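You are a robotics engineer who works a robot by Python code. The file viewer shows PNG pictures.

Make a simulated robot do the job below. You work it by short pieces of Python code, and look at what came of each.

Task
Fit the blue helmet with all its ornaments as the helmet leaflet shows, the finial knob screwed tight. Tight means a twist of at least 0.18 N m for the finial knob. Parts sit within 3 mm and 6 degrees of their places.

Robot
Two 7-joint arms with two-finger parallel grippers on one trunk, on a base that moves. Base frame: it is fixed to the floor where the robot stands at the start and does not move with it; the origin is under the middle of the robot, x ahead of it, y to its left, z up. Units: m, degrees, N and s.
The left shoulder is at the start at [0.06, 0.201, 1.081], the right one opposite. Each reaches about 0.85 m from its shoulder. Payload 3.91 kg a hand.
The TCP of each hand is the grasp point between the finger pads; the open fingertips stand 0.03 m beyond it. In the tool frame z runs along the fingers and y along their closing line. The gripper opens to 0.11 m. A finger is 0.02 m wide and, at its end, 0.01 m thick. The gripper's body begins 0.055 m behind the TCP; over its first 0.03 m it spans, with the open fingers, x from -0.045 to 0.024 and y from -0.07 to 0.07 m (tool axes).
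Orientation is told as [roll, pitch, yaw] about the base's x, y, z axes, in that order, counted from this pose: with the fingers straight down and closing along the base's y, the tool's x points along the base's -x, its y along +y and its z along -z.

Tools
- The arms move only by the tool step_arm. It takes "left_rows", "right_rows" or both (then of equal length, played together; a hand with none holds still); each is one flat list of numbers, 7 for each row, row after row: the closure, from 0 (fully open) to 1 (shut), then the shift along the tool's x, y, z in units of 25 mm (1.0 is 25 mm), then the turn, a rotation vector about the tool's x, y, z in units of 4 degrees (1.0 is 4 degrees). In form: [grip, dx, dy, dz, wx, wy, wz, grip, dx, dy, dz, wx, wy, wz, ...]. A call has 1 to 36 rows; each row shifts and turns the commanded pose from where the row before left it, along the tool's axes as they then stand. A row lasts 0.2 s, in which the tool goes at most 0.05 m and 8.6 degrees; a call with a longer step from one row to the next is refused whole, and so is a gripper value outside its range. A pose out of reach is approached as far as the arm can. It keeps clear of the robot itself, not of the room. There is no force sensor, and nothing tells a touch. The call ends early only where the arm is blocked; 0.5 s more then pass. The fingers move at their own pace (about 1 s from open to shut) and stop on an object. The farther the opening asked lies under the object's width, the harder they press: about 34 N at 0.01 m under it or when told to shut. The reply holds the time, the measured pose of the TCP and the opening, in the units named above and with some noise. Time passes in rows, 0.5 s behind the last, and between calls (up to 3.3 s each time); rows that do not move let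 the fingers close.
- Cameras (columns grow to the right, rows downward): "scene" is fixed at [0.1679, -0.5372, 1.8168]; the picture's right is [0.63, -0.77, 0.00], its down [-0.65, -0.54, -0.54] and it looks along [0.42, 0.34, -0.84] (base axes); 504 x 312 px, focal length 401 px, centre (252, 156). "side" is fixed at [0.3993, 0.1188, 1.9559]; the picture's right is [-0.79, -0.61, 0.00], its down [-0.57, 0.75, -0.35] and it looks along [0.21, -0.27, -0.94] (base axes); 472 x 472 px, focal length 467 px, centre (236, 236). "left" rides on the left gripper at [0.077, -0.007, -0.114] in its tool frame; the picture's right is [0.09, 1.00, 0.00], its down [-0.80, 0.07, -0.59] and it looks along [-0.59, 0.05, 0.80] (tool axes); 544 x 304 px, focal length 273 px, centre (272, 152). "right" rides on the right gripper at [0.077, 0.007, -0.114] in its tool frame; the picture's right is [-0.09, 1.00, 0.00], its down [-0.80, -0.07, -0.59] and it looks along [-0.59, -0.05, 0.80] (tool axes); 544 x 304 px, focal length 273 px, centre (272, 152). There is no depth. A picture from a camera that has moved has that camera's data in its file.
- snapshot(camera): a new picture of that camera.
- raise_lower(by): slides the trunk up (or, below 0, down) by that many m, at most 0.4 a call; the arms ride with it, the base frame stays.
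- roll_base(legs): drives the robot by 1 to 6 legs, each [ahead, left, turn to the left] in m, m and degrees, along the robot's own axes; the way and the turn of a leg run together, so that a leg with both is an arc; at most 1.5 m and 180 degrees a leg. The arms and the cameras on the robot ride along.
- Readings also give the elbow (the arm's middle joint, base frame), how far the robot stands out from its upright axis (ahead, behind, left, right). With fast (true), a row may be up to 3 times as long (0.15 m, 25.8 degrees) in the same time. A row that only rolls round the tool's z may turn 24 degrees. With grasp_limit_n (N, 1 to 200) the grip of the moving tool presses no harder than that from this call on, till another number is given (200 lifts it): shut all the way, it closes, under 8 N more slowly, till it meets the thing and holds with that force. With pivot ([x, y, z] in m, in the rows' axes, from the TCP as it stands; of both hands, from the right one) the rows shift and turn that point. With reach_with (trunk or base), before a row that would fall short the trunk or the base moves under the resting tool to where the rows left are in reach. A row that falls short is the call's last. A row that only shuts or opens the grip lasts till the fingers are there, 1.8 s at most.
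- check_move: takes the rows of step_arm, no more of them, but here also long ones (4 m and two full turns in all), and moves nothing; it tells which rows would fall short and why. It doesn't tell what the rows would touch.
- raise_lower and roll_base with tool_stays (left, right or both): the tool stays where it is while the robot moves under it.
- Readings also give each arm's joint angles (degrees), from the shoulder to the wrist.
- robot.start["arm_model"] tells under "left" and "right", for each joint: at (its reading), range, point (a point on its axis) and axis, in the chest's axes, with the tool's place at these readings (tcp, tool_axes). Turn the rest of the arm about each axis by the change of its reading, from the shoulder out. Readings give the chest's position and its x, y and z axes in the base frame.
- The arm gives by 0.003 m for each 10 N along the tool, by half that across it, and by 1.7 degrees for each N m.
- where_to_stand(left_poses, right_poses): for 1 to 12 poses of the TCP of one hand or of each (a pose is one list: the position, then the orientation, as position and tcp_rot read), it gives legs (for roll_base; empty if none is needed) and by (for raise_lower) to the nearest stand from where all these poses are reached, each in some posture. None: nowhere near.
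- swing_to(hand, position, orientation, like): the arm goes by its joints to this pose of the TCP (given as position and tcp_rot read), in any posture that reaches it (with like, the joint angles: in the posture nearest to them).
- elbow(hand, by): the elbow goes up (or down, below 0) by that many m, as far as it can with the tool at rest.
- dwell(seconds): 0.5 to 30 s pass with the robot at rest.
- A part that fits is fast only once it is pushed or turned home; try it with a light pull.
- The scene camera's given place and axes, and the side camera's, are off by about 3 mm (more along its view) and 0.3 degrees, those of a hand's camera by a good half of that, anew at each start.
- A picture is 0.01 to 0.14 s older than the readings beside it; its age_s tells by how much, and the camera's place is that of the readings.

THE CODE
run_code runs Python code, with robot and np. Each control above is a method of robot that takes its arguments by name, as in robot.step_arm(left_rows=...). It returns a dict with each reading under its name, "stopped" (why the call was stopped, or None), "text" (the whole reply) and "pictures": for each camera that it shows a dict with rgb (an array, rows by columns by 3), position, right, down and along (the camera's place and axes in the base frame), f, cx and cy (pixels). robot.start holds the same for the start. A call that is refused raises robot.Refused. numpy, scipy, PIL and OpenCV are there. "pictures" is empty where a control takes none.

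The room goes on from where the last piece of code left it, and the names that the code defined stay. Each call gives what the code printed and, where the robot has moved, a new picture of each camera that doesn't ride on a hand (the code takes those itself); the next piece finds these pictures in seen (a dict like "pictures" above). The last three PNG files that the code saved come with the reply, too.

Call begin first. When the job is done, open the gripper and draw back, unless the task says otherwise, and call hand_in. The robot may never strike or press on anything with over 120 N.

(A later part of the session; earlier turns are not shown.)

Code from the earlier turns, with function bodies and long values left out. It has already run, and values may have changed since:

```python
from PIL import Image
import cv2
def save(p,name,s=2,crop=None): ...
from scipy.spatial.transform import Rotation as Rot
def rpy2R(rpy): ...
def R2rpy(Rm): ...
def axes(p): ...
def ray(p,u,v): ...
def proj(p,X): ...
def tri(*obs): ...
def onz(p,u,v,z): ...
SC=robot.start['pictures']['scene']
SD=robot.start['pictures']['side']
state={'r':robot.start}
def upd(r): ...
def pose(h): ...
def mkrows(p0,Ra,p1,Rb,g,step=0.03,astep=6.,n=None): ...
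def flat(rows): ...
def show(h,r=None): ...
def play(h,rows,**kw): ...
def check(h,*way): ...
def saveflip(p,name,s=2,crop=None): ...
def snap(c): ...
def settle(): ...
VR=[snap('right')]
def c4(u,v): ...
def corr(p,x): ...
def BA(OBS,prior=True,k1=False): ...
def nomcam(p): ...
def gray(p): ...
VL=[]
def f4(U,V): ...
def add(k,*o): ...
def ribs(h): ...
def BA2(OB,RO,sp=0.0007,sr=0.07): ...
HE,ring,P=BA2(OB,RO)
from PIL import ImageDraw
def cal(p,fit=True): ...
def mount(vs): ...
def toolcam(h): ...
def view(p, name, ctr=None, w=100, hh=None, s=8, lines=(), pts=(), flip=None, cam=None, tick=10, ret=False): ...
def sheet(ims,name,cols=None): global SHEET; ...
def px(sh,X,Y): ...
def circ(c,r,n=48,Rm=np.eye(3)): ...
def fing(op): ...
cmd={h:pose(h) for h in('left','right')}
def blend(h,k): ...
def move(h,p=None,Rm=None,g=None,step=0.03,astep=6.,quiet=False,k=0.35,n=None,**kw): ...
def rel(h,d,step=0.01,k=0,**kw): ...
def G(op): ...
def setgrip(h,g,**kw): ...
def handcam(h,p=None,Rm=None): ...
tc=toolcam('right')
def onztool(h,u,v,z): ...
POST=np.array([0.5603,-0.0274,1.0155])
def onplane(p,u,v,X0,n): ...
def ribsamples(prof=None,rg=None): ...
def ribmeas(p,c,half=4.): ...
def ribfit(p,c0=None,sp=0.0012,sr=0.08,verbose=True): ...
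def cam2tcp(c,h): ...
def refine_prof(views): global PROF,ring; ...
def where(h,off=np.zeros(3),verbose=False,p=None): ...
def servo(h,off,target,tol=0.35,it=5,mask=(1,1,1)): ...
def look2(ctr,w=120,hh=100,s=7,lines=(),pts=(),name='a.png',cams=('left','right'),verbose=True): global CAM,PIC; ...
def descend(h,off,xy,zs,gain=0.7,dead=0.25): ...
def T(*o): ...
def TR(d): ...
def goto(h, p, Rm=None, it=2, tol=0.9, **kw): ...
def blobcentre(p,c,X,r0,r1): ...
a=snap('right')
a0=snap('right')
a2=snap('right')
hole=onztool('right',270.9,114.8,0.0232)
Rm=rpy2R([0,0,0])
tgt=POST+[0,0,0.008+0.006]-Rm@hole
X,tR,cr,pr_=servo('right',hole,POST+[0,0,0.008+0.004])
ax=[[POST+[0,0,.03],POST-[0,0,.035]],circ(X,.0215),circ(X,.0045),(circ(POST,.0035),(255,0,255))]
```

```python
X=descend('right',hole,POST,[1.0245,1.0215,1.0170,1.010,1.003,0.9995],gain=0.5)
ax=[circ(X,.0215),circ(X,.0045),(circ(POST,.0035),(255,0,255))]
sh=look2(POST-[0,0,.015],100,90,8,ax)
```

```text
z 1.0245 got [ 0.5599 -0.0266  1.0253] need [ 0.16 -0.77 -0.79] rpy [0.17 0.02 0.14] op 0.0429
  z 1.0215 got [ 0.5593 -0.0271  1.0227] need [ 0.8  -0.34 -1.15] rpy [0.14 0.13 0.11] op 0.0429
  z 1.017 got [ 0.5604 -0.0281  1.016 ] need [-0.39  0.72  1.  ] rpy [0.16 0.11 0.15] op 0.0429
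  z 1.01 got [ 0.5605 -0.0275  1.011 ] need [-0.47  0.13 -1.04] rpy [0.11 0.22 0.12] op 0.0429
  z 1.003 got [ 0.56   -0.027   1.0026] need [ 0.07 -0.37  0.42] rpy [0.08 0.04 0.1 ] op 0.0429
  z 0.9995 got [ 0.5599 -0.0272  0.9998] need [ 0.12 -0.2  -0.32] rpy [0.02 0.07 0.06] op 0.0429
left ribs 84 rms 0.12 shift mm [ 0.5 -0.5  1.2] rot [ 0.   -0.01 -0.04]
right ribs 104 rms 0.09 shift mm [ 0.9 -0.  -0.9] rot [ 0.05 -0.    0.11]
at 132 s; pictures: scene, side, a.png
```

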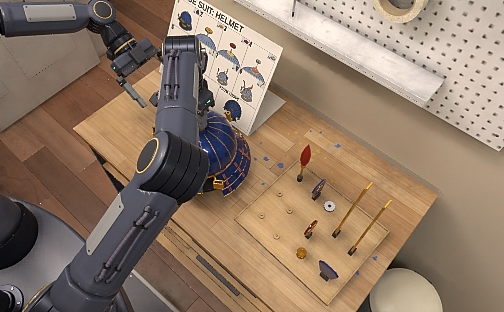

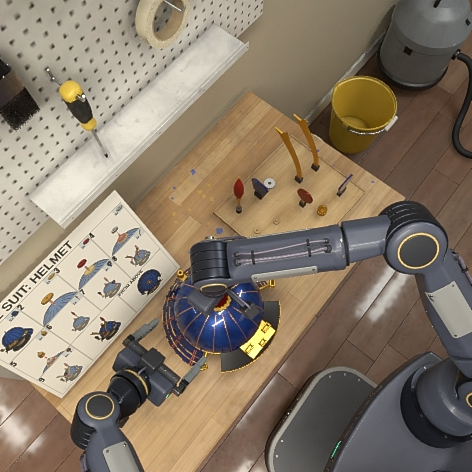

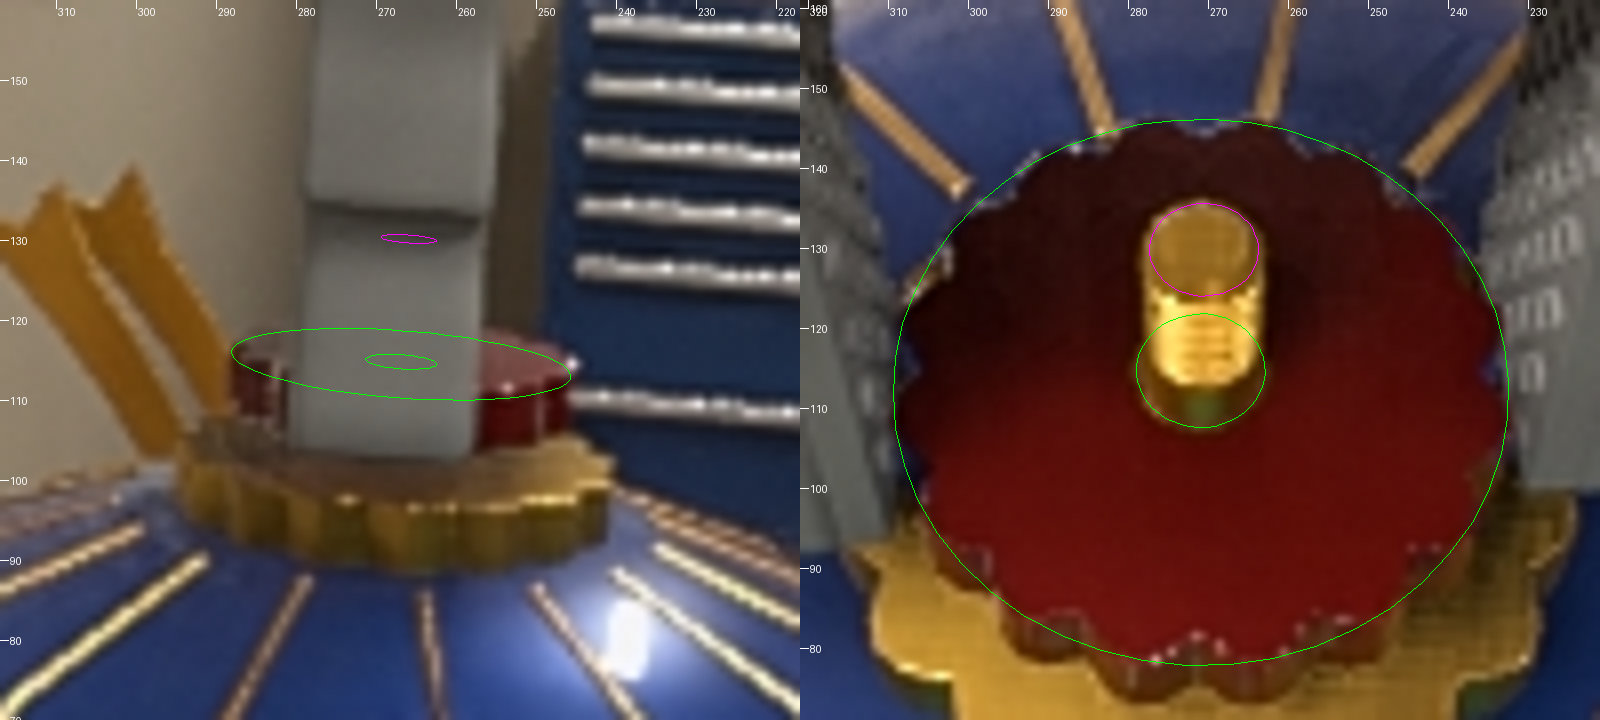

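```python
X=descend('right',hole,POST,[0.9970],gain=0.5)
setgrip('right',G(0.056));settle()
rel('right',[0,0,55],step=0.012);settle()
c=np.r_[POST[:2],0.9962]
sh=look2(POST-[0,0,.02],100,90,8,[circ(c,.0215),circ(c,.0045),(circ(POST,.0035),(255,0,255))])
move('right',[0.52,-0.13,1.07],[0,0,0],g=G(0.042))
move('left',[0.50,0.11,1.15],[0,-62,-90]);settle()
def boxl(x0,x1,y0,y1,z0,z1,tp,tR):
    V=lambda x,y,z:tp+tR@[x,y,z]
    return [[V(x0,y0,z),V(x1,y0,z),V(x1,y1,z),V(x0,y1,z),V(x0,y0,z)] for z in(z0,z1)]+[[V(x,y,z0),V(x,y,z1)] for x in(x0,x1) for y in(y0,y1)]
def gridl(tp,tR,ax):
    L=[]
    for a in np.arange(-.12,.121,.02): L.append(([tp+tR@(np.eye(3)[ax]*a+[0,0,z]) for z in(-.22,.04)],(0,255,0) if abs(a)>1e-6 else (255,0,0)))
    for z in np.arange(-.22,.041,.02): L.append(([tp+tR@(np.eye(3)[ax]*a+[0,0,z]) for a in(-.12,.12)],(0,255,0) if abs(z)>1e-6 else (255,0,0)))
    return L
g1=snap('left');g1pose=pose('right');view(g1,'b.png',(272,95),300,190,5,lines=gridl(*g1pose,0))
```

```text
z 0.997 got [ 0.5599 -0.0273  0.9967] need [ 0.19 -0.12  0.28] rpy [0.15 0.03 0.14] op 0.0429
right opening 0.0558 [0.5598, -0.0276, 1.0196] [0.0, 0.0, -0.4] None
right [0.5594, -0.0275, 1.0742] [0.1, -0.1, -0.3] err [ 0.4 -0.9 -1. ] [ 0.1 -0.1 -0.4] op 0.0558 J [-9.5, 51.5, 32.7, 60.4, -41.7, 87.5, 41.4] t 136.0
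left ribs 87 rms 0.12 shift mm [ 0.5 -0.4  1.1] rot [ 0.   -0.   -0.04]
right ribs 114 rms 0.1 shift mm [ 0.2  0.3 -1.8] rot [ 0.09  0.01 -0.04]
right [0.5211, -0.1302, 1.0692] [0.2, -0.1, -0.4] err [ 1.1 -0.2 -0.8] [ 0.2 -0.1 -0.4] op 0.0439 J [5.2, 38.2, 34.8, 78.8, -39.5, 80.6, 36.2] t 137.7
left [0.4991, 0.1112, 1.1543] [0.0, -61.9, -90.0] err [-0.9  1.2  4.3] [0.1 0.  0. ] op 0.1103 J [30.1, 30.3, 39.1, 85.6, 25.1, 68.4, -94.7] t 139.2
at 140 s; pictures: scene, side, a.png, b.png
```

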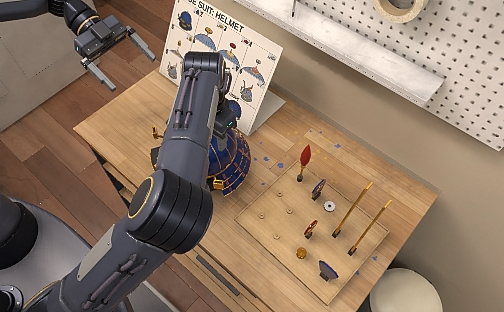

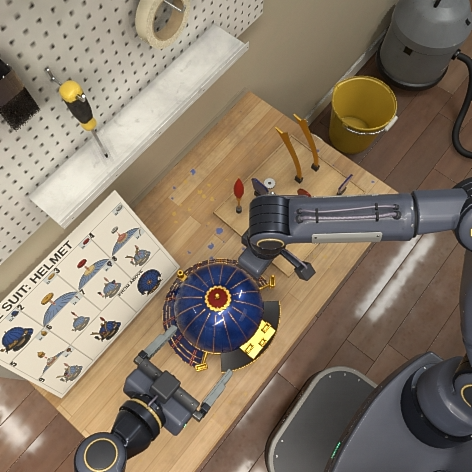

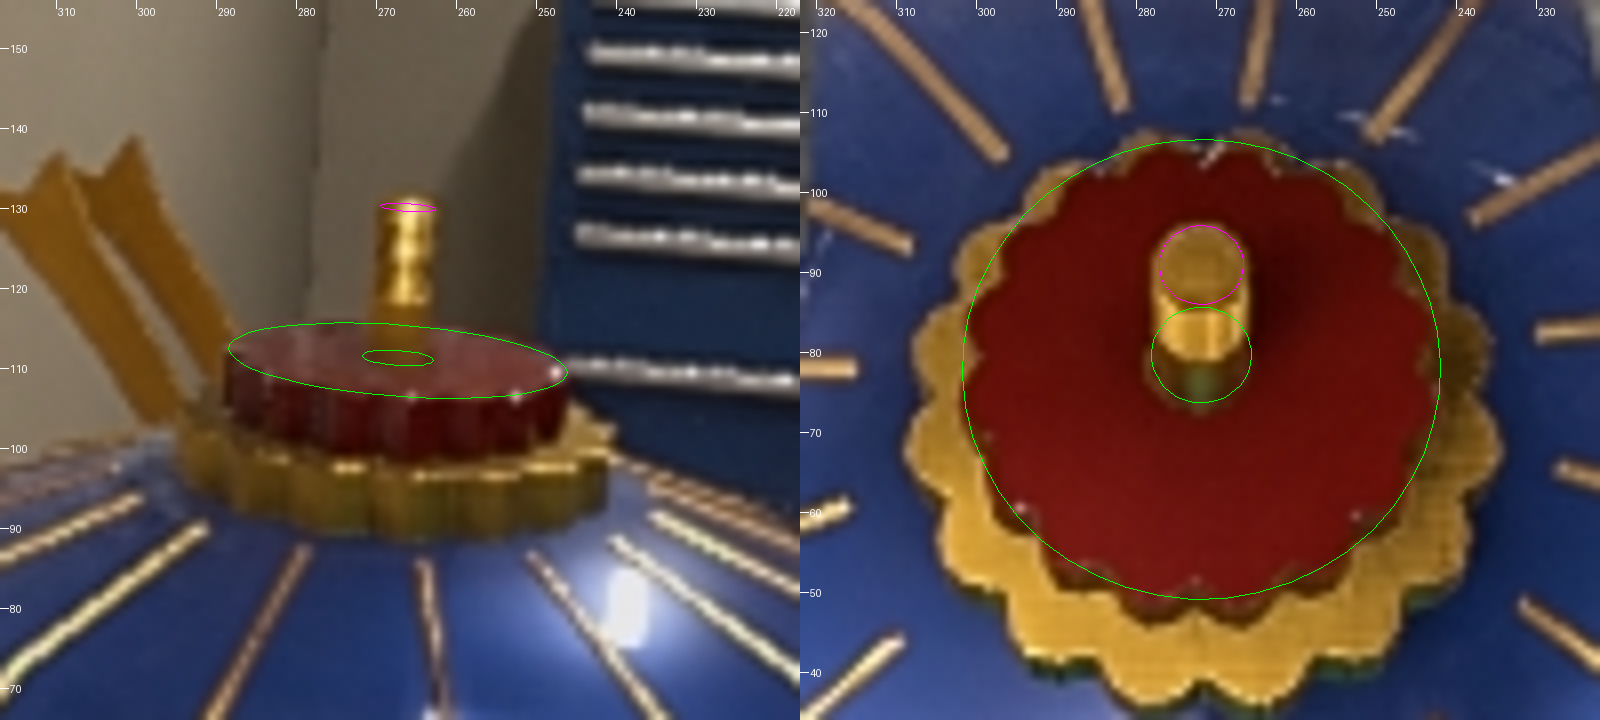

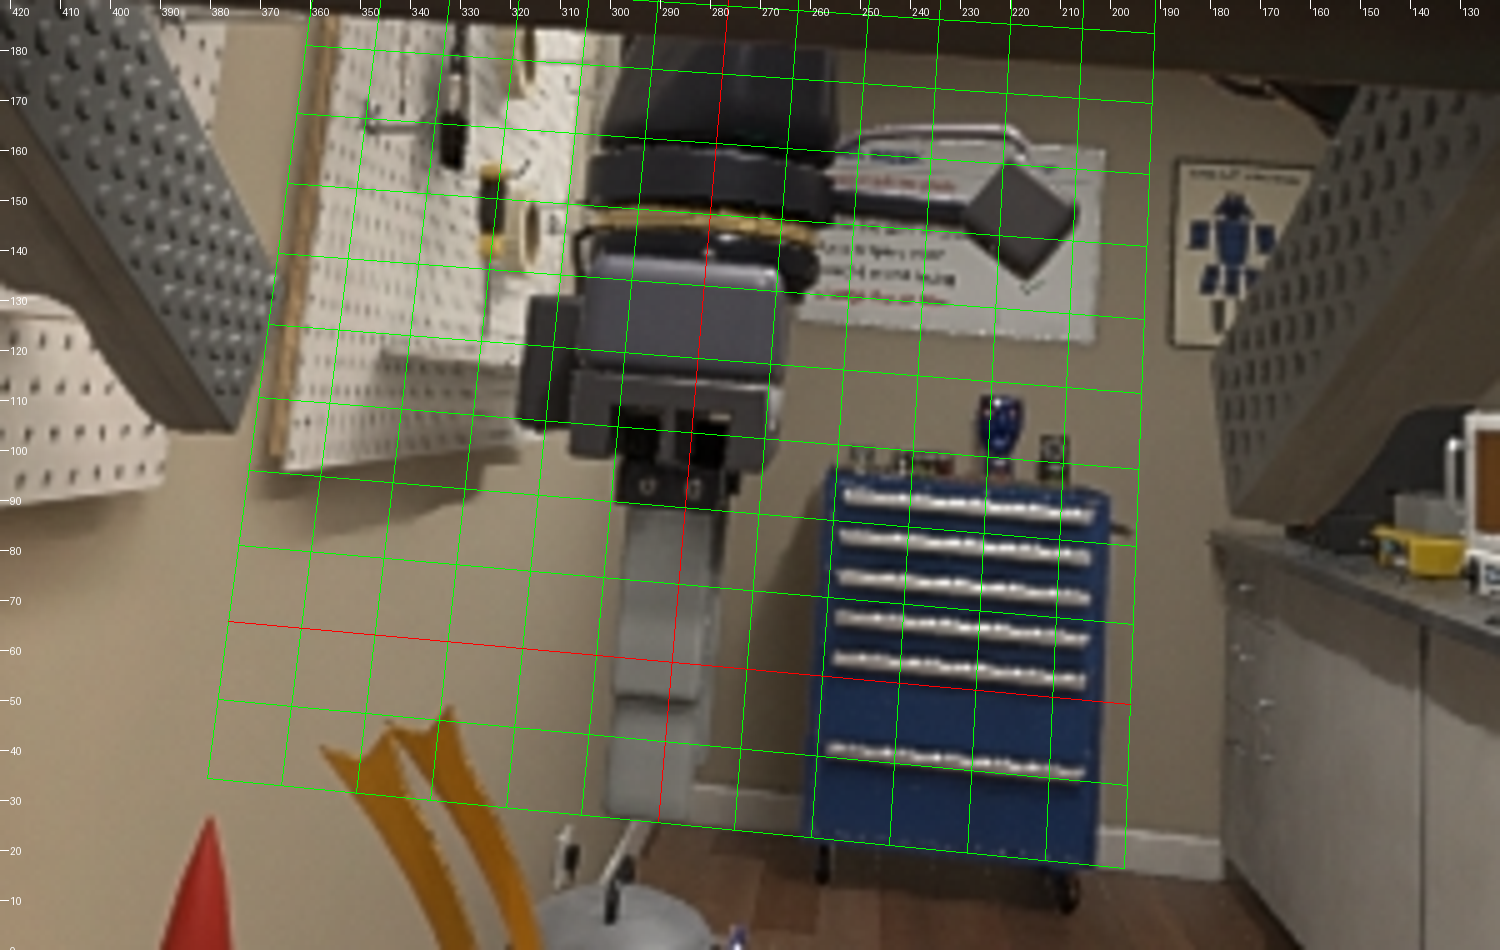

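```python
move('right',[0.50,-0.13,1.07],[0,0,88]);settle()
g2=snap('left');g2pose=pose('right');view(g2,'b.png',(272,95),300,190,5,lines=gridl(*g2pose,1))
```

```text
right [0.4996, -0.1292, 1.0679] [0.2, 0.0, 88.1] err [-0.4  0.8 -2.1] [0.  0.2 0.1] op 0.0418 J [15.1, 40.4, 51.6, 83.8, -47.6, 84.8, -45.0] t 143.0
at 144 s; pictures: scene, side, b.png
```

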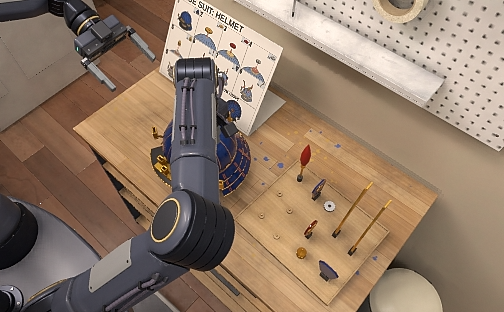

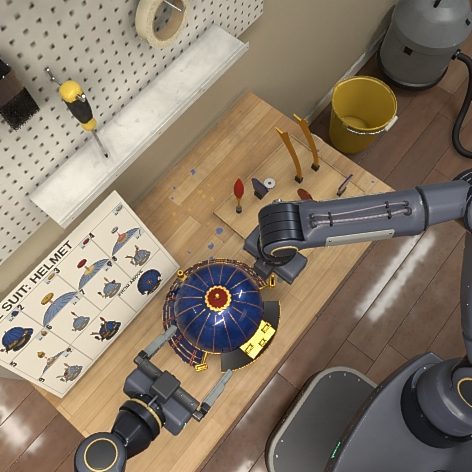

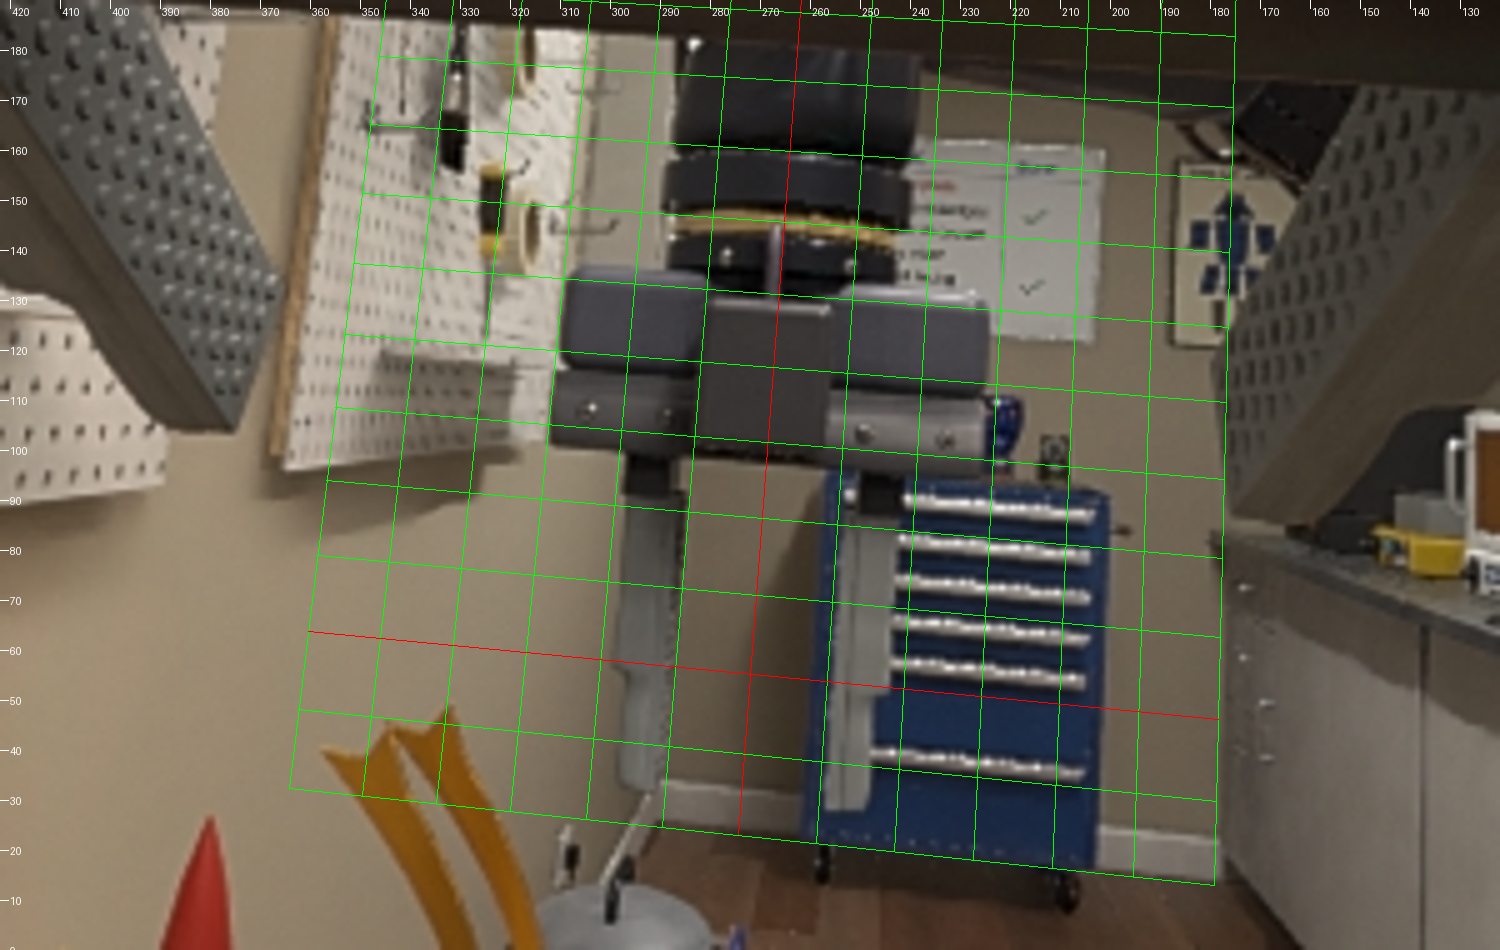

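```python
def ortho(p,O,ex,ez,xr,zr,res=0.0002,cam=None,grid=0.01,lines=()):
    c=cam or cal(p);xs=np.arange(xr[0],xr[1],res);zs=np.arange(zr[1],zr[0],-res)
    X=np.asarray(O)+xs[None,:,None]*np.asarray(ex)+zs[:,None,None]*np.asarray(ez)
    uv=proj(c,X)-.5
    im=Image.fromarray(cv2.remap(np.asarray(p['rgb']).astype('uint8'),uv[...,0].astype('f4'),uv[...,1].astype('f4'),cv2.INTER_CUBIC))
    d=ImageDraw.Draw(im);Tq=lambda x,z:((x-xr[0])/res,(zr[1]-z)/res)
    if grid:
        for x in np.arange(np.ceil(xr[0]/grid),xr[1]/grid)*grid:
            for z in np.arange(np.ceil(zr[0]/grid),zr[1]/grid)*grid:
                a,b=Tq(x,z);col=(255,0,0) if abs(x)<1e-9 or abs(z)<1e-9 else (0,255,0);d.line([a-2,b,a+2,b],fill=col);d.line([a,b-2,a,b+2],fill=col)
            d.text((Tq(x,0)[0]-6,2),'%d'%round(x*1e3),fill=(255,255,255))
        for z in np.arange(np.ceil(zr[0]/grid),zr[1]/grid)*grid: d.text((2,Tq(0,z)[1]-5),'%d'%round(z*1e3),fill=(255,255,255))
    for l in lines: d.line([Tq(*q) for q in l],fill=(0,255,255))
    return im
ty=np.radians(-5.2);EX=np.array([np.cos(ty),np.sin(ty),0]);EY=np.array([-np.sin(ty),np.cos(ty),0]);EZ=np.array([0,0,1.])
H1b=np.array([0.6199,-0.4562,0.8085]);H2b=np.array([0.6051,-0.5156,0.8085]);PAb=np.array([0.6796,-0.3519,0.8085]);CRb=np.array([0.5701,-0.4016,0.8085])
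sheet([ortho(VL[1],H1b,EX,EZ,(-.03,.12),(-.03,.17),.00025),ortho(VR[2],H1b,EX,EZ,(-.03,.12),(-.03,.17),.00025)],'a.png')
sheet([ortho(VR[2],PAb,EX,EZ,(-.04,.04),(-.03,.08),.0002),ortho(VL[0],PAb,EX,EZ,(-.04,.04),(-.03,.08),.0002),ortho(VR[2],CRb,EX,EZ,(-.04,.04),(-.03,.08),.0002),ortho(VR[4],CRb,EX,EZ,(-.04,.04),(-.03,.08),.0002)],'b.png')
```

```text
at 144 s; pictures: a.png, b.png
```

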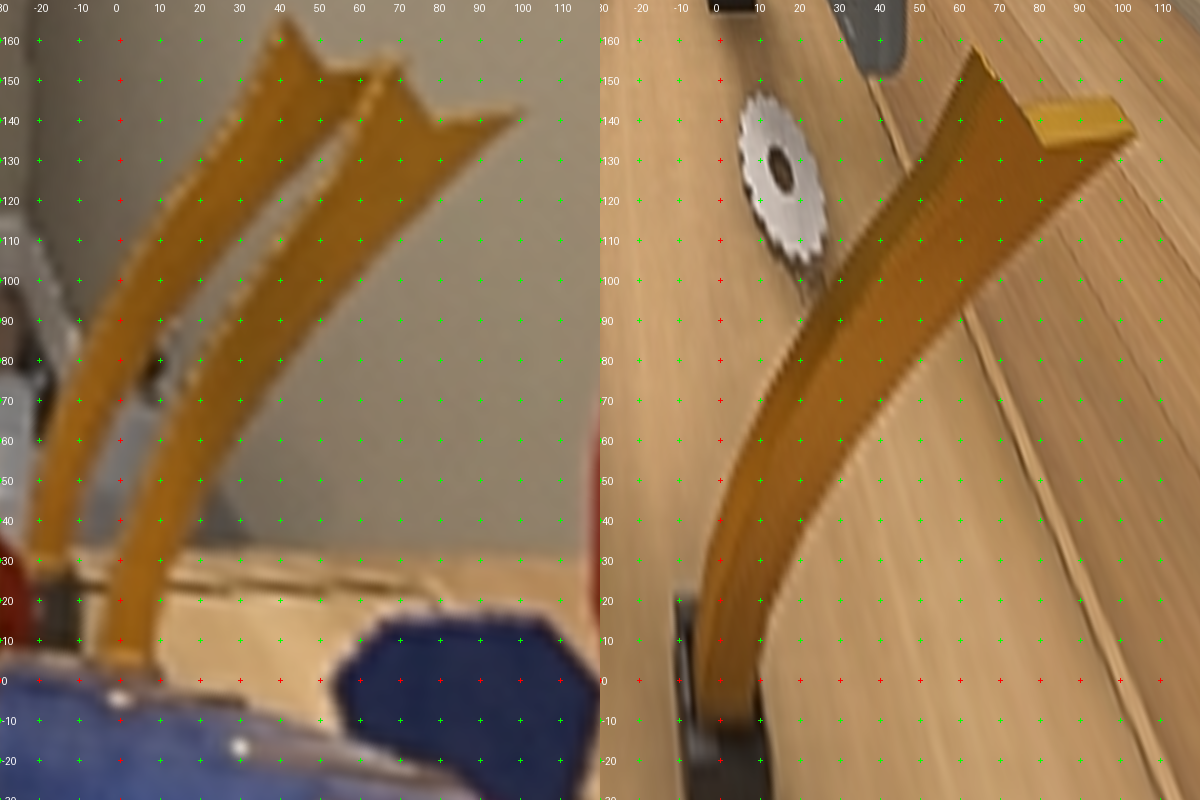

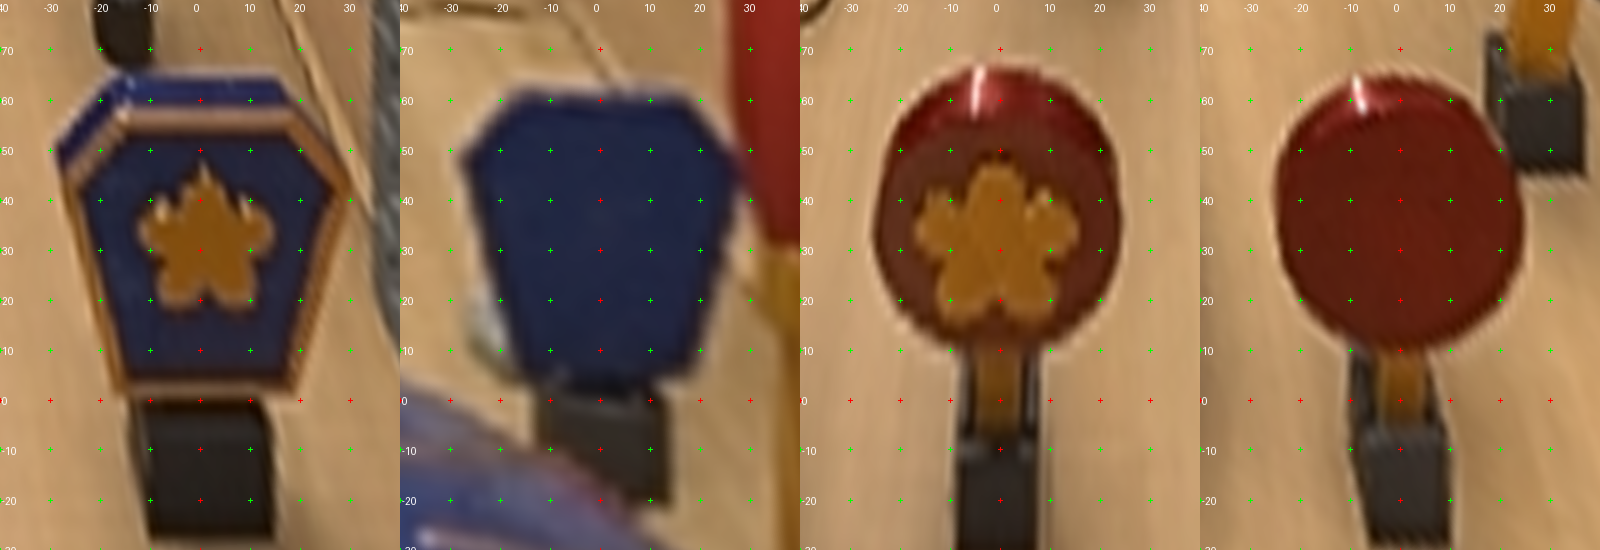

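```python
from matplotlib.path import Path as MP
```

```text
Traceback (most recent call last):
  File "code41", line 2, in <module>
    from matplotlib.path import Path as MP
ModuleNotFoundError: No module named 'matplotlib'
at 144 s; pictures: none, as the robot has not moved
```

```python
def fillpoly(poly,step=3):
    poly=np.array(poly,float);lo=poly.min(0);hi=poly.max(0);cnt=poly.astype('f4').reshape(-1,1,2)
    pts=[(x,z) for x in np.arange(lo[0],hi[0],step) for z in np.arange(lo[1],hi[1],step) if cv2.pointPolygonTest(cnt,(float(x),float(z)),False)>=0]
    for a,b in zip(poly,np.roll(poly,-1,0)): pts+=[tuple(a+(b-a)*t) for t in np.linspace(0,1,int(np.linalg.norm(b-a)/step)+2)]
    return np.array(pts)/1e3
def slab(poly,O,ex,t,ez=EZ):
    q=fillpoly(poly);n=np.cross(ez,ex);X=O+q[:,:1]*ex+q[:,1:]*ez;return np.r_[X+n*t/2,X-n*t/2]
HORN=[(-4,0),(-3,20),(3,45),(13,72),(30,100),(48,122),(65,155),(78,139),(100,142),(70,112),(48,86),(28,60),(15,36),(9,15),(7,0)]
PLATE=[(-17,4),(17,4),(28,46),(17,61),(-17,61),(-28,46)]
CREST=[(24.5*np.cos(a),36+24.5*np.sin(a)) for a in np.linspace(0,2*np.pi,24,endpoint=False)]
print('plateB',TR({0:(455,137),5:(155,155)}),T((SD,1022/3,572/3),(SC,972/3,821/3)))
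PBb=np.array([0.5035,-0.5185,0.8085])
pa,pb=np.array([0.6964,-0.2826,0.8068]),np.array([0.7013,-0.2863,0.9717])
OBST={'horn1':slab(HORN,H1b,EX,.005),'horn2':slab(HORN,H2b,EX,.005),'plateA':slab(PLATE,PAb,EX,.005),'crest':slab(CREST,CRb,EX,.006),'plateB':slab(PLATE,PBb,EY,.005),
'plume':np.concatenate([circ(pa+(pb-pa)*t,0.003 if t<.4 else .013*min(1,(1.02-t)*3),10) for t in np.linspace(0,1,40)])}
def boxd(Q,lo,hi):
    d=np.maximum(np.array(lo)-Q,Q-np.array(hi));return np.linalg.norm(np.maximum(d,0),axis=1)+np.minimum(d.max(1),0)
def gripd(Q,op,h='right'):
    sg=1 if h=='right' else -1;A=Q.copy();A[:,1]=np.abs(A[:,1]);o={}
    o['tip']=boxd(A,[-.01,op/2,.004],[.01,op/2+.011,.03]);o['fing']=boxd(A,[-.012,op/2,-.055],[.012,op/2+.016,.004])
    o['body']=boxd(Q,[-.028,-.057,-.102],[.024,.057,-.055]);o['block']=boxd(Q,[-.046,-.019,-.098],[-.028,.019,-.059])
    rr=np.hypot(Q[:,0],Q[:,1])-.037;dz=np.maximum(Q[:,2]+.10,-.26-Q[:,2]);o['wrist']=np.hypot(np.maximum(rr,0),np.maximum(dz,0))+np.minimum(np.maximum(rr,dz),0)
    o['cam']=boxd(Q,[.066,.007*sg-.024,-.15],[.102,.007*sg+.024,-.106]);o['brk']=boxd(Q,[.03,-.015,-.15],[.07,.022,-.12])
    return o
def clear(p,Rm,op,skip=(),h='right',obst=None,up=(0,)):
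    if np.shape(Rm)==(3,): Rm=rpy2R(Rm)
    best=(9,)
    for k,X in (obst or OBST).items():
        if k in skip: continue
        for u in up:
            for n,d in gripd((X-np.asarray(p)-[0,0,u])@Rm,op,h).items():
                if d.min()<best[0]: best=(round(float(d.min()),4),k,n,u)
    return best
W=np.array([0.6771,-0.3983,0.7886])
for pitch in(0,-10,-20):
  for yaw in range(-100,101,15):
    Rm=rpy2R([0,pitch,yaw]);p=W+[0,0,0.0005+0.01*np.sin(np.radians(-pitch))]-Rm[:,2]*0.03
    print(pitch,yaw,clear(p,Rm,0.04,up=np.arange(0,.16,.02)))
```

```text
plateB (array([ 0.5035, -0.4935,  0.8091]), 0.2) (array([ 0.5067, -0.492 ,  0.8075]), 0.0)
0 -100 (0.0016, 'plume', 'cam', np.float64(0.0))
0 -85 (-0.0014, 'plume', 'cam', np.float64(0.0))
0 -70 (0.0103, 'plateA', 'body', np.float64(0.0))
0 -55 (0.0022, 'horn1', 'body', np.float64(0.02))
0 -40 (-0.0013, 'horn1', 'body', np.float64(0.04))
0 -25 (-0.0021, 'horn1', 'body', np.float64(0.0))
0 -10 (0.0012, 'horn1', 'body', np.float64(0.04))
0 5 (0.0001, 'horn1', 'body', np.float64(0.0))
0 20 (-0.0009, 'horn1', 'body', np.float64(0.0))
0 35 (0.0013, 'horn1', 'body', np.float64(0.0))
0 50 (0.0046, 'plateA', 'body', np.float64(0.0))
0 65 (0.0019, 'horn1', 'cam', np.float64(0.0))
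0 80 (-0.0058, 'horn1', 'brk', np.float64(0.0))
0 95 (-0.0094, 'horn1', 'brk', np.float64(0.0))
-10 -100 (-0.0179, 'plume', 'cam', np.float64(0.02))
-10 -85 (-0.0113, 'plume', 'cam', np.float64(0.0))
-10 -70 (0.0009, 'plateA', 'body', np.float64(0.0))
-10 -55 (0.0009, 'plateA', 'body', np.float64(0.0))
-10 -40 (0.0002, 'plateA', 'fing', np.float64(0.0))
-10 -25 (0.0014, 'plateA', 'fing', np.float64(0.0))
-10 -10 (0.0025, 'horn1', 'body', np.float64(0.04))
-10 5 (-0.0028, 'horn1', 'body', np.float64(0.0))
-10 20 (-0.0073, 'horn1', 'body', np.float64(0.0))
-10 35 (-0.0082, 'horn1', 'body', np.float64(0.04))
-10 50 (-0.0066, 'horn1', 'body', np.float64(0.04))
-10 65 (-0.0019, 'horn2', 'cam', np.float64(0.0))
-10 80 (-0.009, 'horn2', 'cam', np.float64(0.0))
-10 95 (-0.0105, 'horn2', 'cam', np.float64(0.0))
-20 -100 (-0.0151, 'plume', 'cam', np.float64(0.0))
-20 -85 (-0.0083, 'plume', 'cam', np.float64(0.0))
-20 -70 (-0.004, 'plateA', 'body', np.float64(0.0))
-20 -55 (-0.0051, 'plateA', 'fing', np.float64(0.0))
-20 -40 (-0.0049, 'plateA', 'fing', np.float64(0.0))
-20 -25 (-0.0021, 'plateA', 'fing', np.float64(0.0))
-20 -10 (0.0038, 'horn1', 'body', np.float64(0.04))
-20 5 (-0.0046, 'horn1', 'body', np.float64(0.0))
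-20 20 (-0.0133, 'horn1', 'body', np.float64(0.0))
-20 35 (-0.016, 'horn1', 'body', np.float64(0.0))
-20 50 (-0.0166, 'horn1', 'body', np.float64(0.02))
-20 65 (-0.0185, 'horn1', 'wrist', np.float64(0.0))
-20 80 (-0.0283, 'horn1', 'wrist', np.float64(0.0))
-20 95 (-0.0361, 'horn1', 'wrist', np.float64(0.0))
at 144 s; pictures: none, as the robot has not moved
```

```python
PBb=np.array([0.5035,-0.4935,0.8085]);OBST['plateB']=slab(PLATE,PBb,EY,.005)
res=[]
for roll in(-6,0,6):
 for pitch in(-4,0,4,8):
  for yaw in range(-86,-55,3):
    Rm=Rot.from_euler('z',yaw,degrees=True).as_matrix()@rpy2R([roll,pitch,0]);p=W+[0,0,0.001+0.01*abs(np.sin(np.radians(pitch)))]-Rm[:,2]*0.03
    res.append((clear(p,Rm,0.04,up=np.arange(0,.16,.02)),roll,pitch,yaw))
for r_ in sorted(res,reverse=True)[:6]: print(r_)
for r_ in res:
    if r_[1]==0 and r_[2]==0: print(r_)
print(robot.where_to_stand(right_poses=[[0.677,-0.398,0.819,0,0,-70],[0.677,-0.398,1.0,0,0,-70],[0.70,-0.285,0.95,0,0,0],[0.676,-0.03,1.06,0,0,0]])['text'])
cs=cal(SD)
print('bench edge',onz(cs,1214/3,594/3,.78),onz(cs,560/3,1416/3,.78),onz(cs,840/3,1060/3,.78))
print('base front',[onz(cs,u/3,v/3,z) for u,v in[(805,1330),(950,1120)] for z in(.2,.3)])
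save(seen['scene'],'a.png',3)
```

```text
((0.0109, 'plateA', 'body', np.float64(0.0)), 6, -4, -80)
((0.0106, 'horn1', 'block', np.float64(0.06)), 0, 0, -71)
((0.0106, 'horn1', 'block', np.float64(0.04)), 0, 0, -74)
((0.01, 'plateA', 'body', np.float64(0.0)), 6, -4, -77)
((0.0094, 'horn1', 'body', np.float64(0.0)), 0, 0, -68)
((0.0092, 'plateA', 'body', np.float64(0.0)), 6, -4, -74)
((-0.0009, 'plume', 'cam', np.float64(0.0)), 0, 0, -86)
((0.0006, 'plume', 'cam', np.float64(0.0)), 0, 0, -83)
((0.0007, 'plume', 'cam', np.float64(0.0)), 0, 0, -80)
((0.0058, 'plume', 'cam', np.float64(0.0)), 0, 0, -77)
((0.0106, 'horn1', 'block', np.float64(0.04)), 0, 0, -74)
((0.0106, 'horn1', 'block', np.float64(0.06)), 0, 0, -71)
((0.0094, 'horn1', 'body', np.float64(0.0)), 0, 0, -68)
((0.0075, 'horn1', 'body', np.float64(0.0)), 0, 0, -65)
((0.0057, 'horn1', 'body', np.float64(0.0)), 0, 0, -62)
((0.0041, 'horn1', 'body', np.float64(0.02)), 0, 0, -59)
((0.0026, 'horn1', 'body', np.float64(0.0)), 0, 0, -56)
legs: [[0.075, -0.075, 0.0], [0.0, 0.0, 30.0]]
by: 0.0
bench edge [ 0.3556 -0.5946  0.78  ] [0.4051 0.2997 0.78  ] [ 0.3881 -0.0431  0.78  ]
base front [array([0.2397, 0.1489, 0.2   ]), array([0.2488, 0.1472, 0.3   ]), array([ 0.2362, -0.1454,  0.2   ]), array([ 0.2454, -0.1304,  0.3   ])]
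at 144 s; pictures: scene, side, a.png
```

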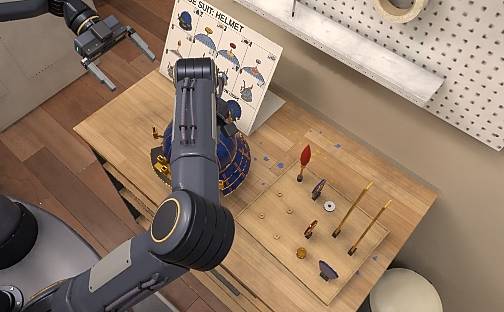

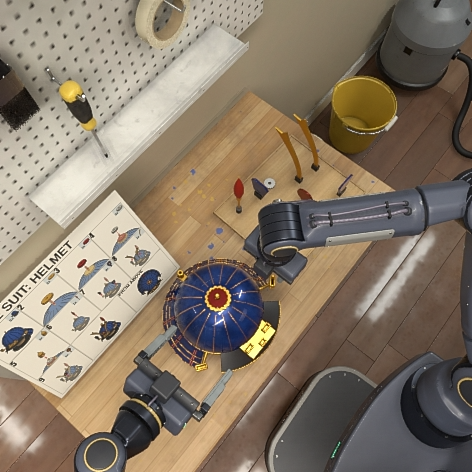

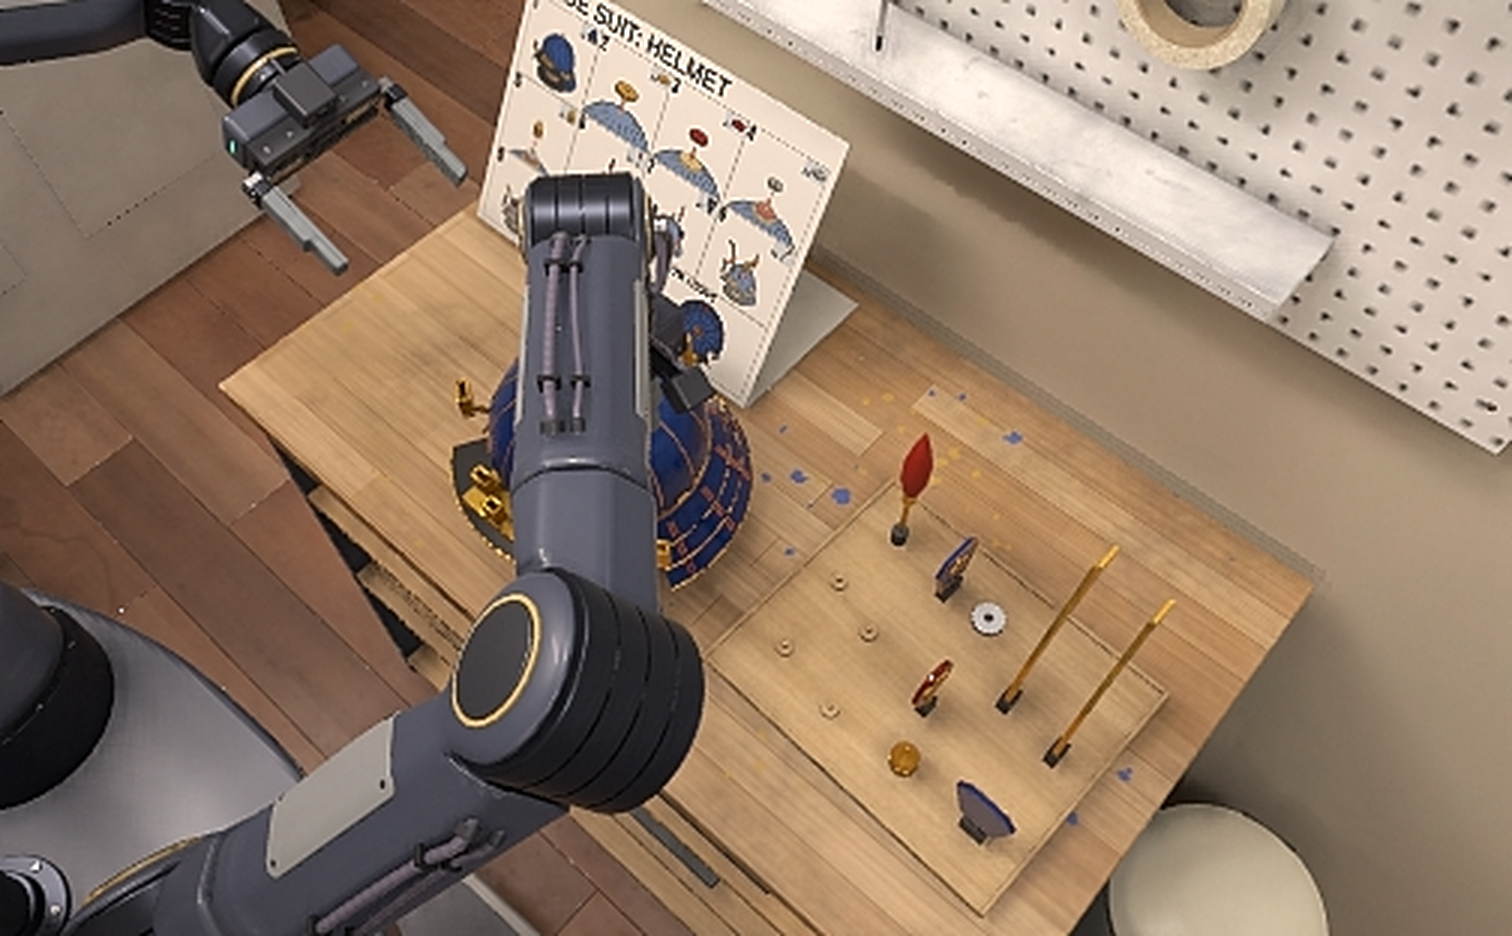

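```python
move('right',[0.46,-0.10,1.10],[0,0,20])
r=upd(robot.roll_base(legs=[[0.06,0,0]]));print(r['text'])
settle();cmd={h:pose(h) for h in('left','right')}
X,tR,c,p=where('right',verbose=True);print(X,R2rpy(tR));saveflip(p,'a.png',2)
```

```text
right [0.4604, -0.0996, 1.101] [-0.1, 0.0, 19.9] err [0.4 0.4 1. ] [-0.1 -0.  -0.1] op 0.0418 J [5.1, 31.4, 41.8, 87.7, -37.3, 82.8, 24.0] t 146.3
clock: 147.6
left_position: [0.5617, 0.1093, 1.1527]
left_tcp_rot: [-0.2, -62.1, -90.0]
left_opening: 0.1103
left_joint angles: [30.0, 30.4, 39.1, 85.3, 25.1, 68.5, -94.6]
left_elbow: [0.2701, 0.3783, 1.3244]
right_position: [0.5225, -0.1028, 1.1002]
right_tcp_rot: [-0.1, 0.1, 19.9]
right_opening: 0.0418
right_joint angles: [5.2, 31.5, 41.8, 87.6, -37.4, 82.9, 23.8]
right_elbow: [0.2963, -0.3163, 1.3471]
trunk travel left (down, up): [-0.525, 0.065]
robot x, y, heading: [0.0544, 0.0015, 0.0]
stands out: [0.571, 0.287, 0.458, 0.394]
chest position: [0.0638, 0.0006, 1.0802]
chest axes: [[1.0, -0.0019, -0.0027], [0.0019, 1.0, -0.0004], [0.0027, 0.0004, 1.0]]
right ribs 162 rms 0.08 shift mm [ 0.2  0.8 -0.7] rot [ 0.05 -0.    0.01]
[ 0.5217 -0.1025  1.1013] [-0.0941  0.1516 20.0223]
at 148 s; pictures: scene, side, a.png
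```

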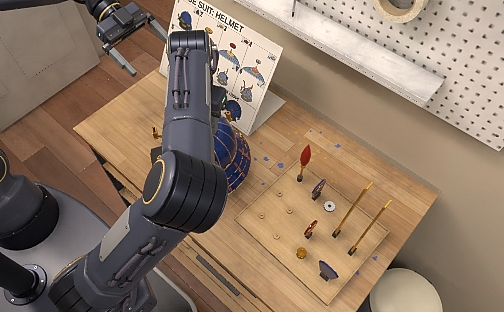

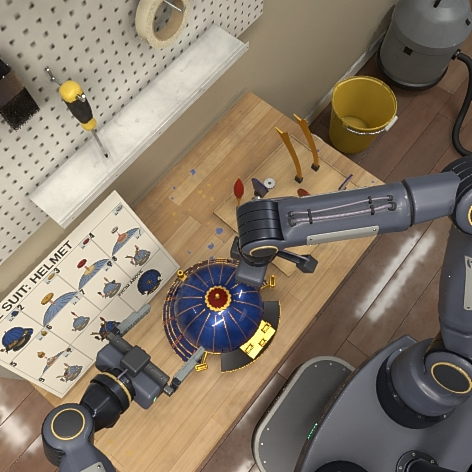

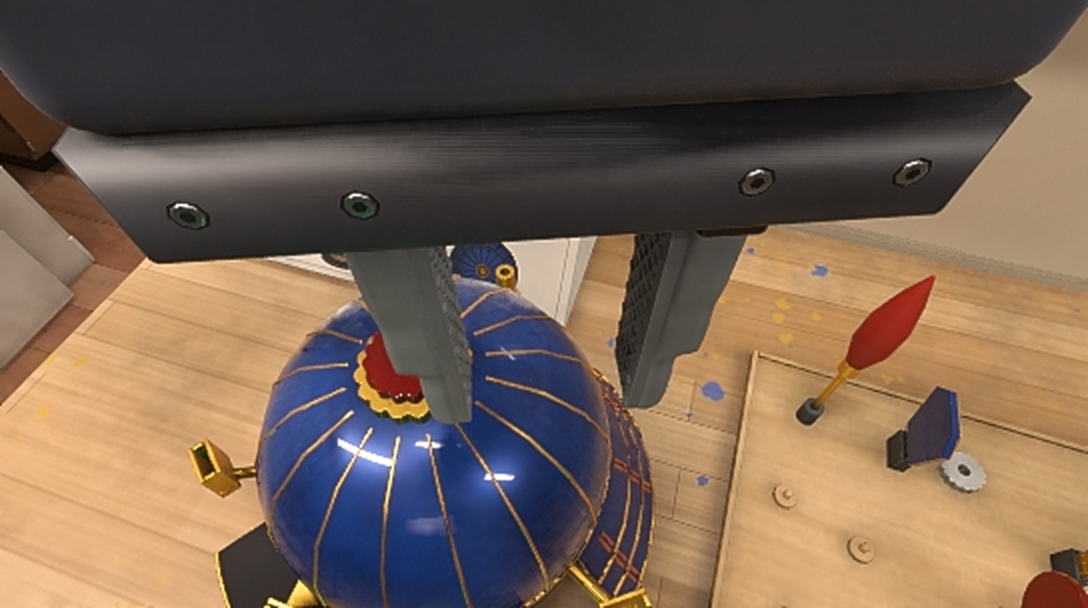

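```python
check('right',([0.62,-0.36,1.04],[0,0,-71]),([0.677,-0.398,1.02],[0,0,-71]),([0.677,-0.398,0.82],[0,0,-71]))
move('right',[0.62,-0.36,1.05],[0,0,-71],g=G(0.041));goto('right',[0.6771,-0.3983,1.01],[0,0,-71]);settle()
a=snap('right');view(a,'a.png',(272,95),400,190,4,lines=[circ(P['white'],.0155)],pts=np.r_[OBST['horn1'][::12],OBST['plateA'][::12],OBST['plume'][::7]])
```

```text
every row is in reach
right [0.6203, -0.3588, 1.0486] [0.0, -0.1, -71.0] err [ 0.3  1.2 -1.4] [-0.1 -0.  -0. ] op 0.0418 J [19.7, 36.9, 18.0, 64.5, -31.4, 79.4, 71.2] t 151.9
right [0.6771, -0.3964, 1.0125] [0.0, -0.2, -70.7] err [0.  1.9 2.5] [-0.2 -0.1  0.3] op 0.0418 J [19.5, 51.0, 16.0, 43.5, -32.5, 83.8, 63.9] t 153.6
   -> [0.6789, -0.3989, 1.0089] [0.0, -0.2, -70.7]
at 155 s; pictures: scene, side, a.png
```

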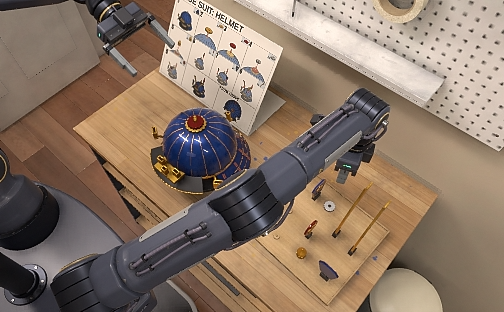

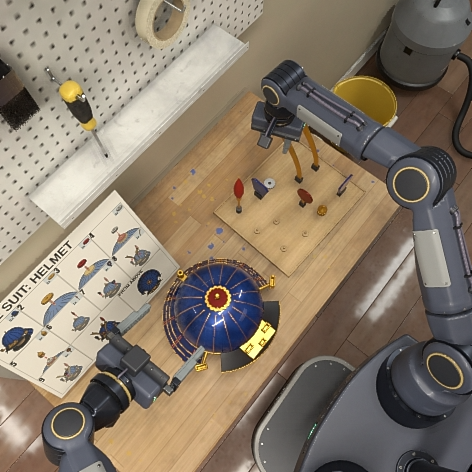

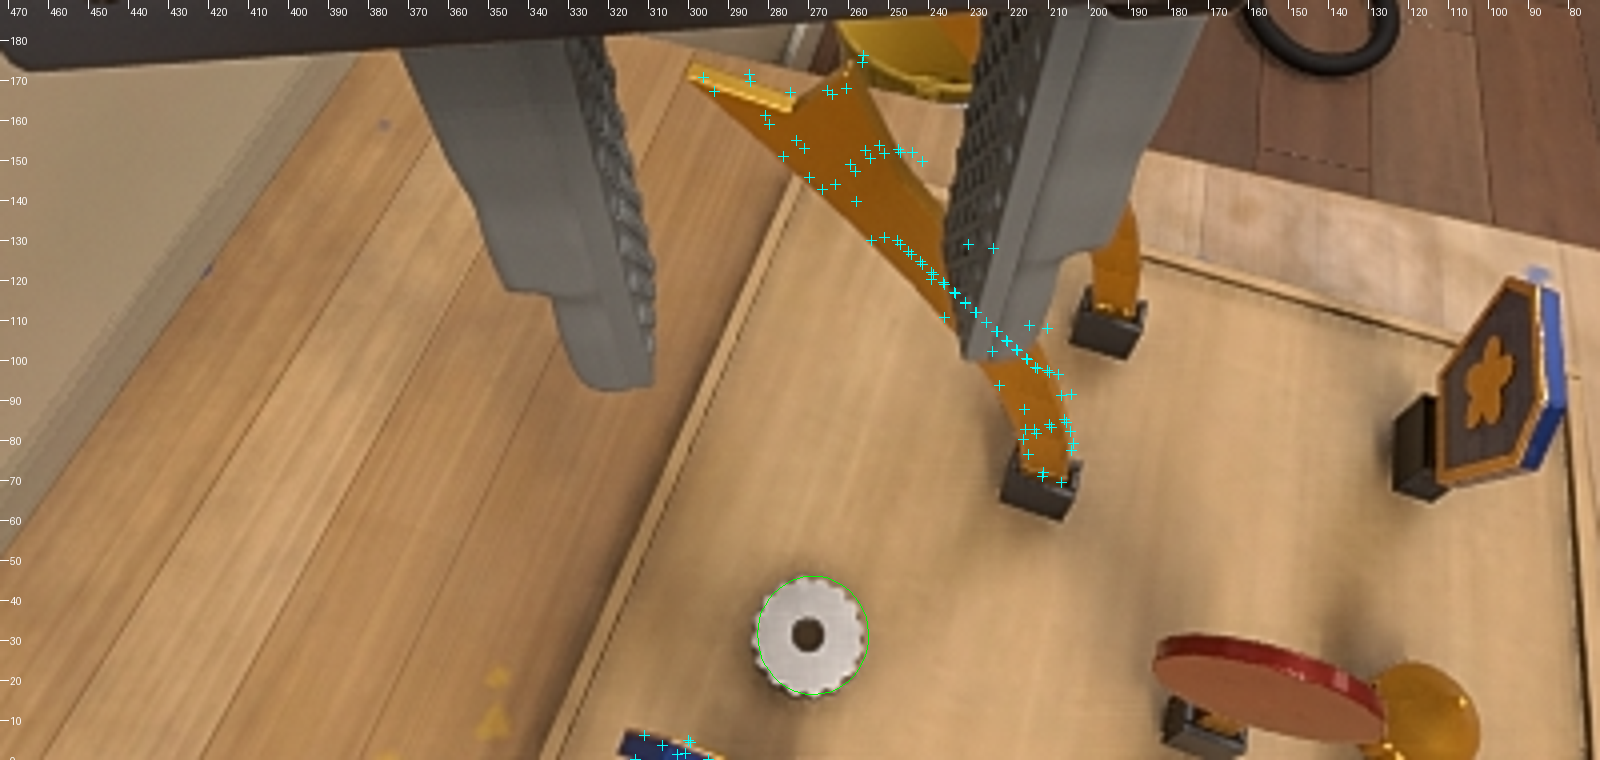

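```python
move('left',[0.66,0.04,1.10],[0,-38,-90])
goto('right',[0.6775,-0.3978,0.90],[0,0,-71],step=0.015);settle()
l0=snap('left')
sheet([view(l0,None,np.array([.68,-.36,.93]),160,130,5),view(snap('side'),None,np.array([.68,-.36,.93]),160,130,5)],'a.png')
```

```text
left [0.6596, 0.0391, 1.1003] [-0.1, -38.1, -89.9] err [-0.4 -0.9  0.3] [-0.1  0.1  0. ] op 0.1103 J [1.7, 47.5, 24.6, 58.5, -0.6, 71.7, -74.9] t 157.1
right [0.6783, -0.3963, 0.898] [0.0, -0.2, -70.7] err [ 0.8  1.5 -2. ] [-0.2 -0.1  0.3] op 0.0418 J [23.6, 58.2, 15.7, 49.9, -34.9, 70.4, 66.1] t 159.3
   -> [0.6774, -0.3965, 0.9017] [0.0, -0.2, -70.7]
at 161 s; pictures: scene, side, a.png
```

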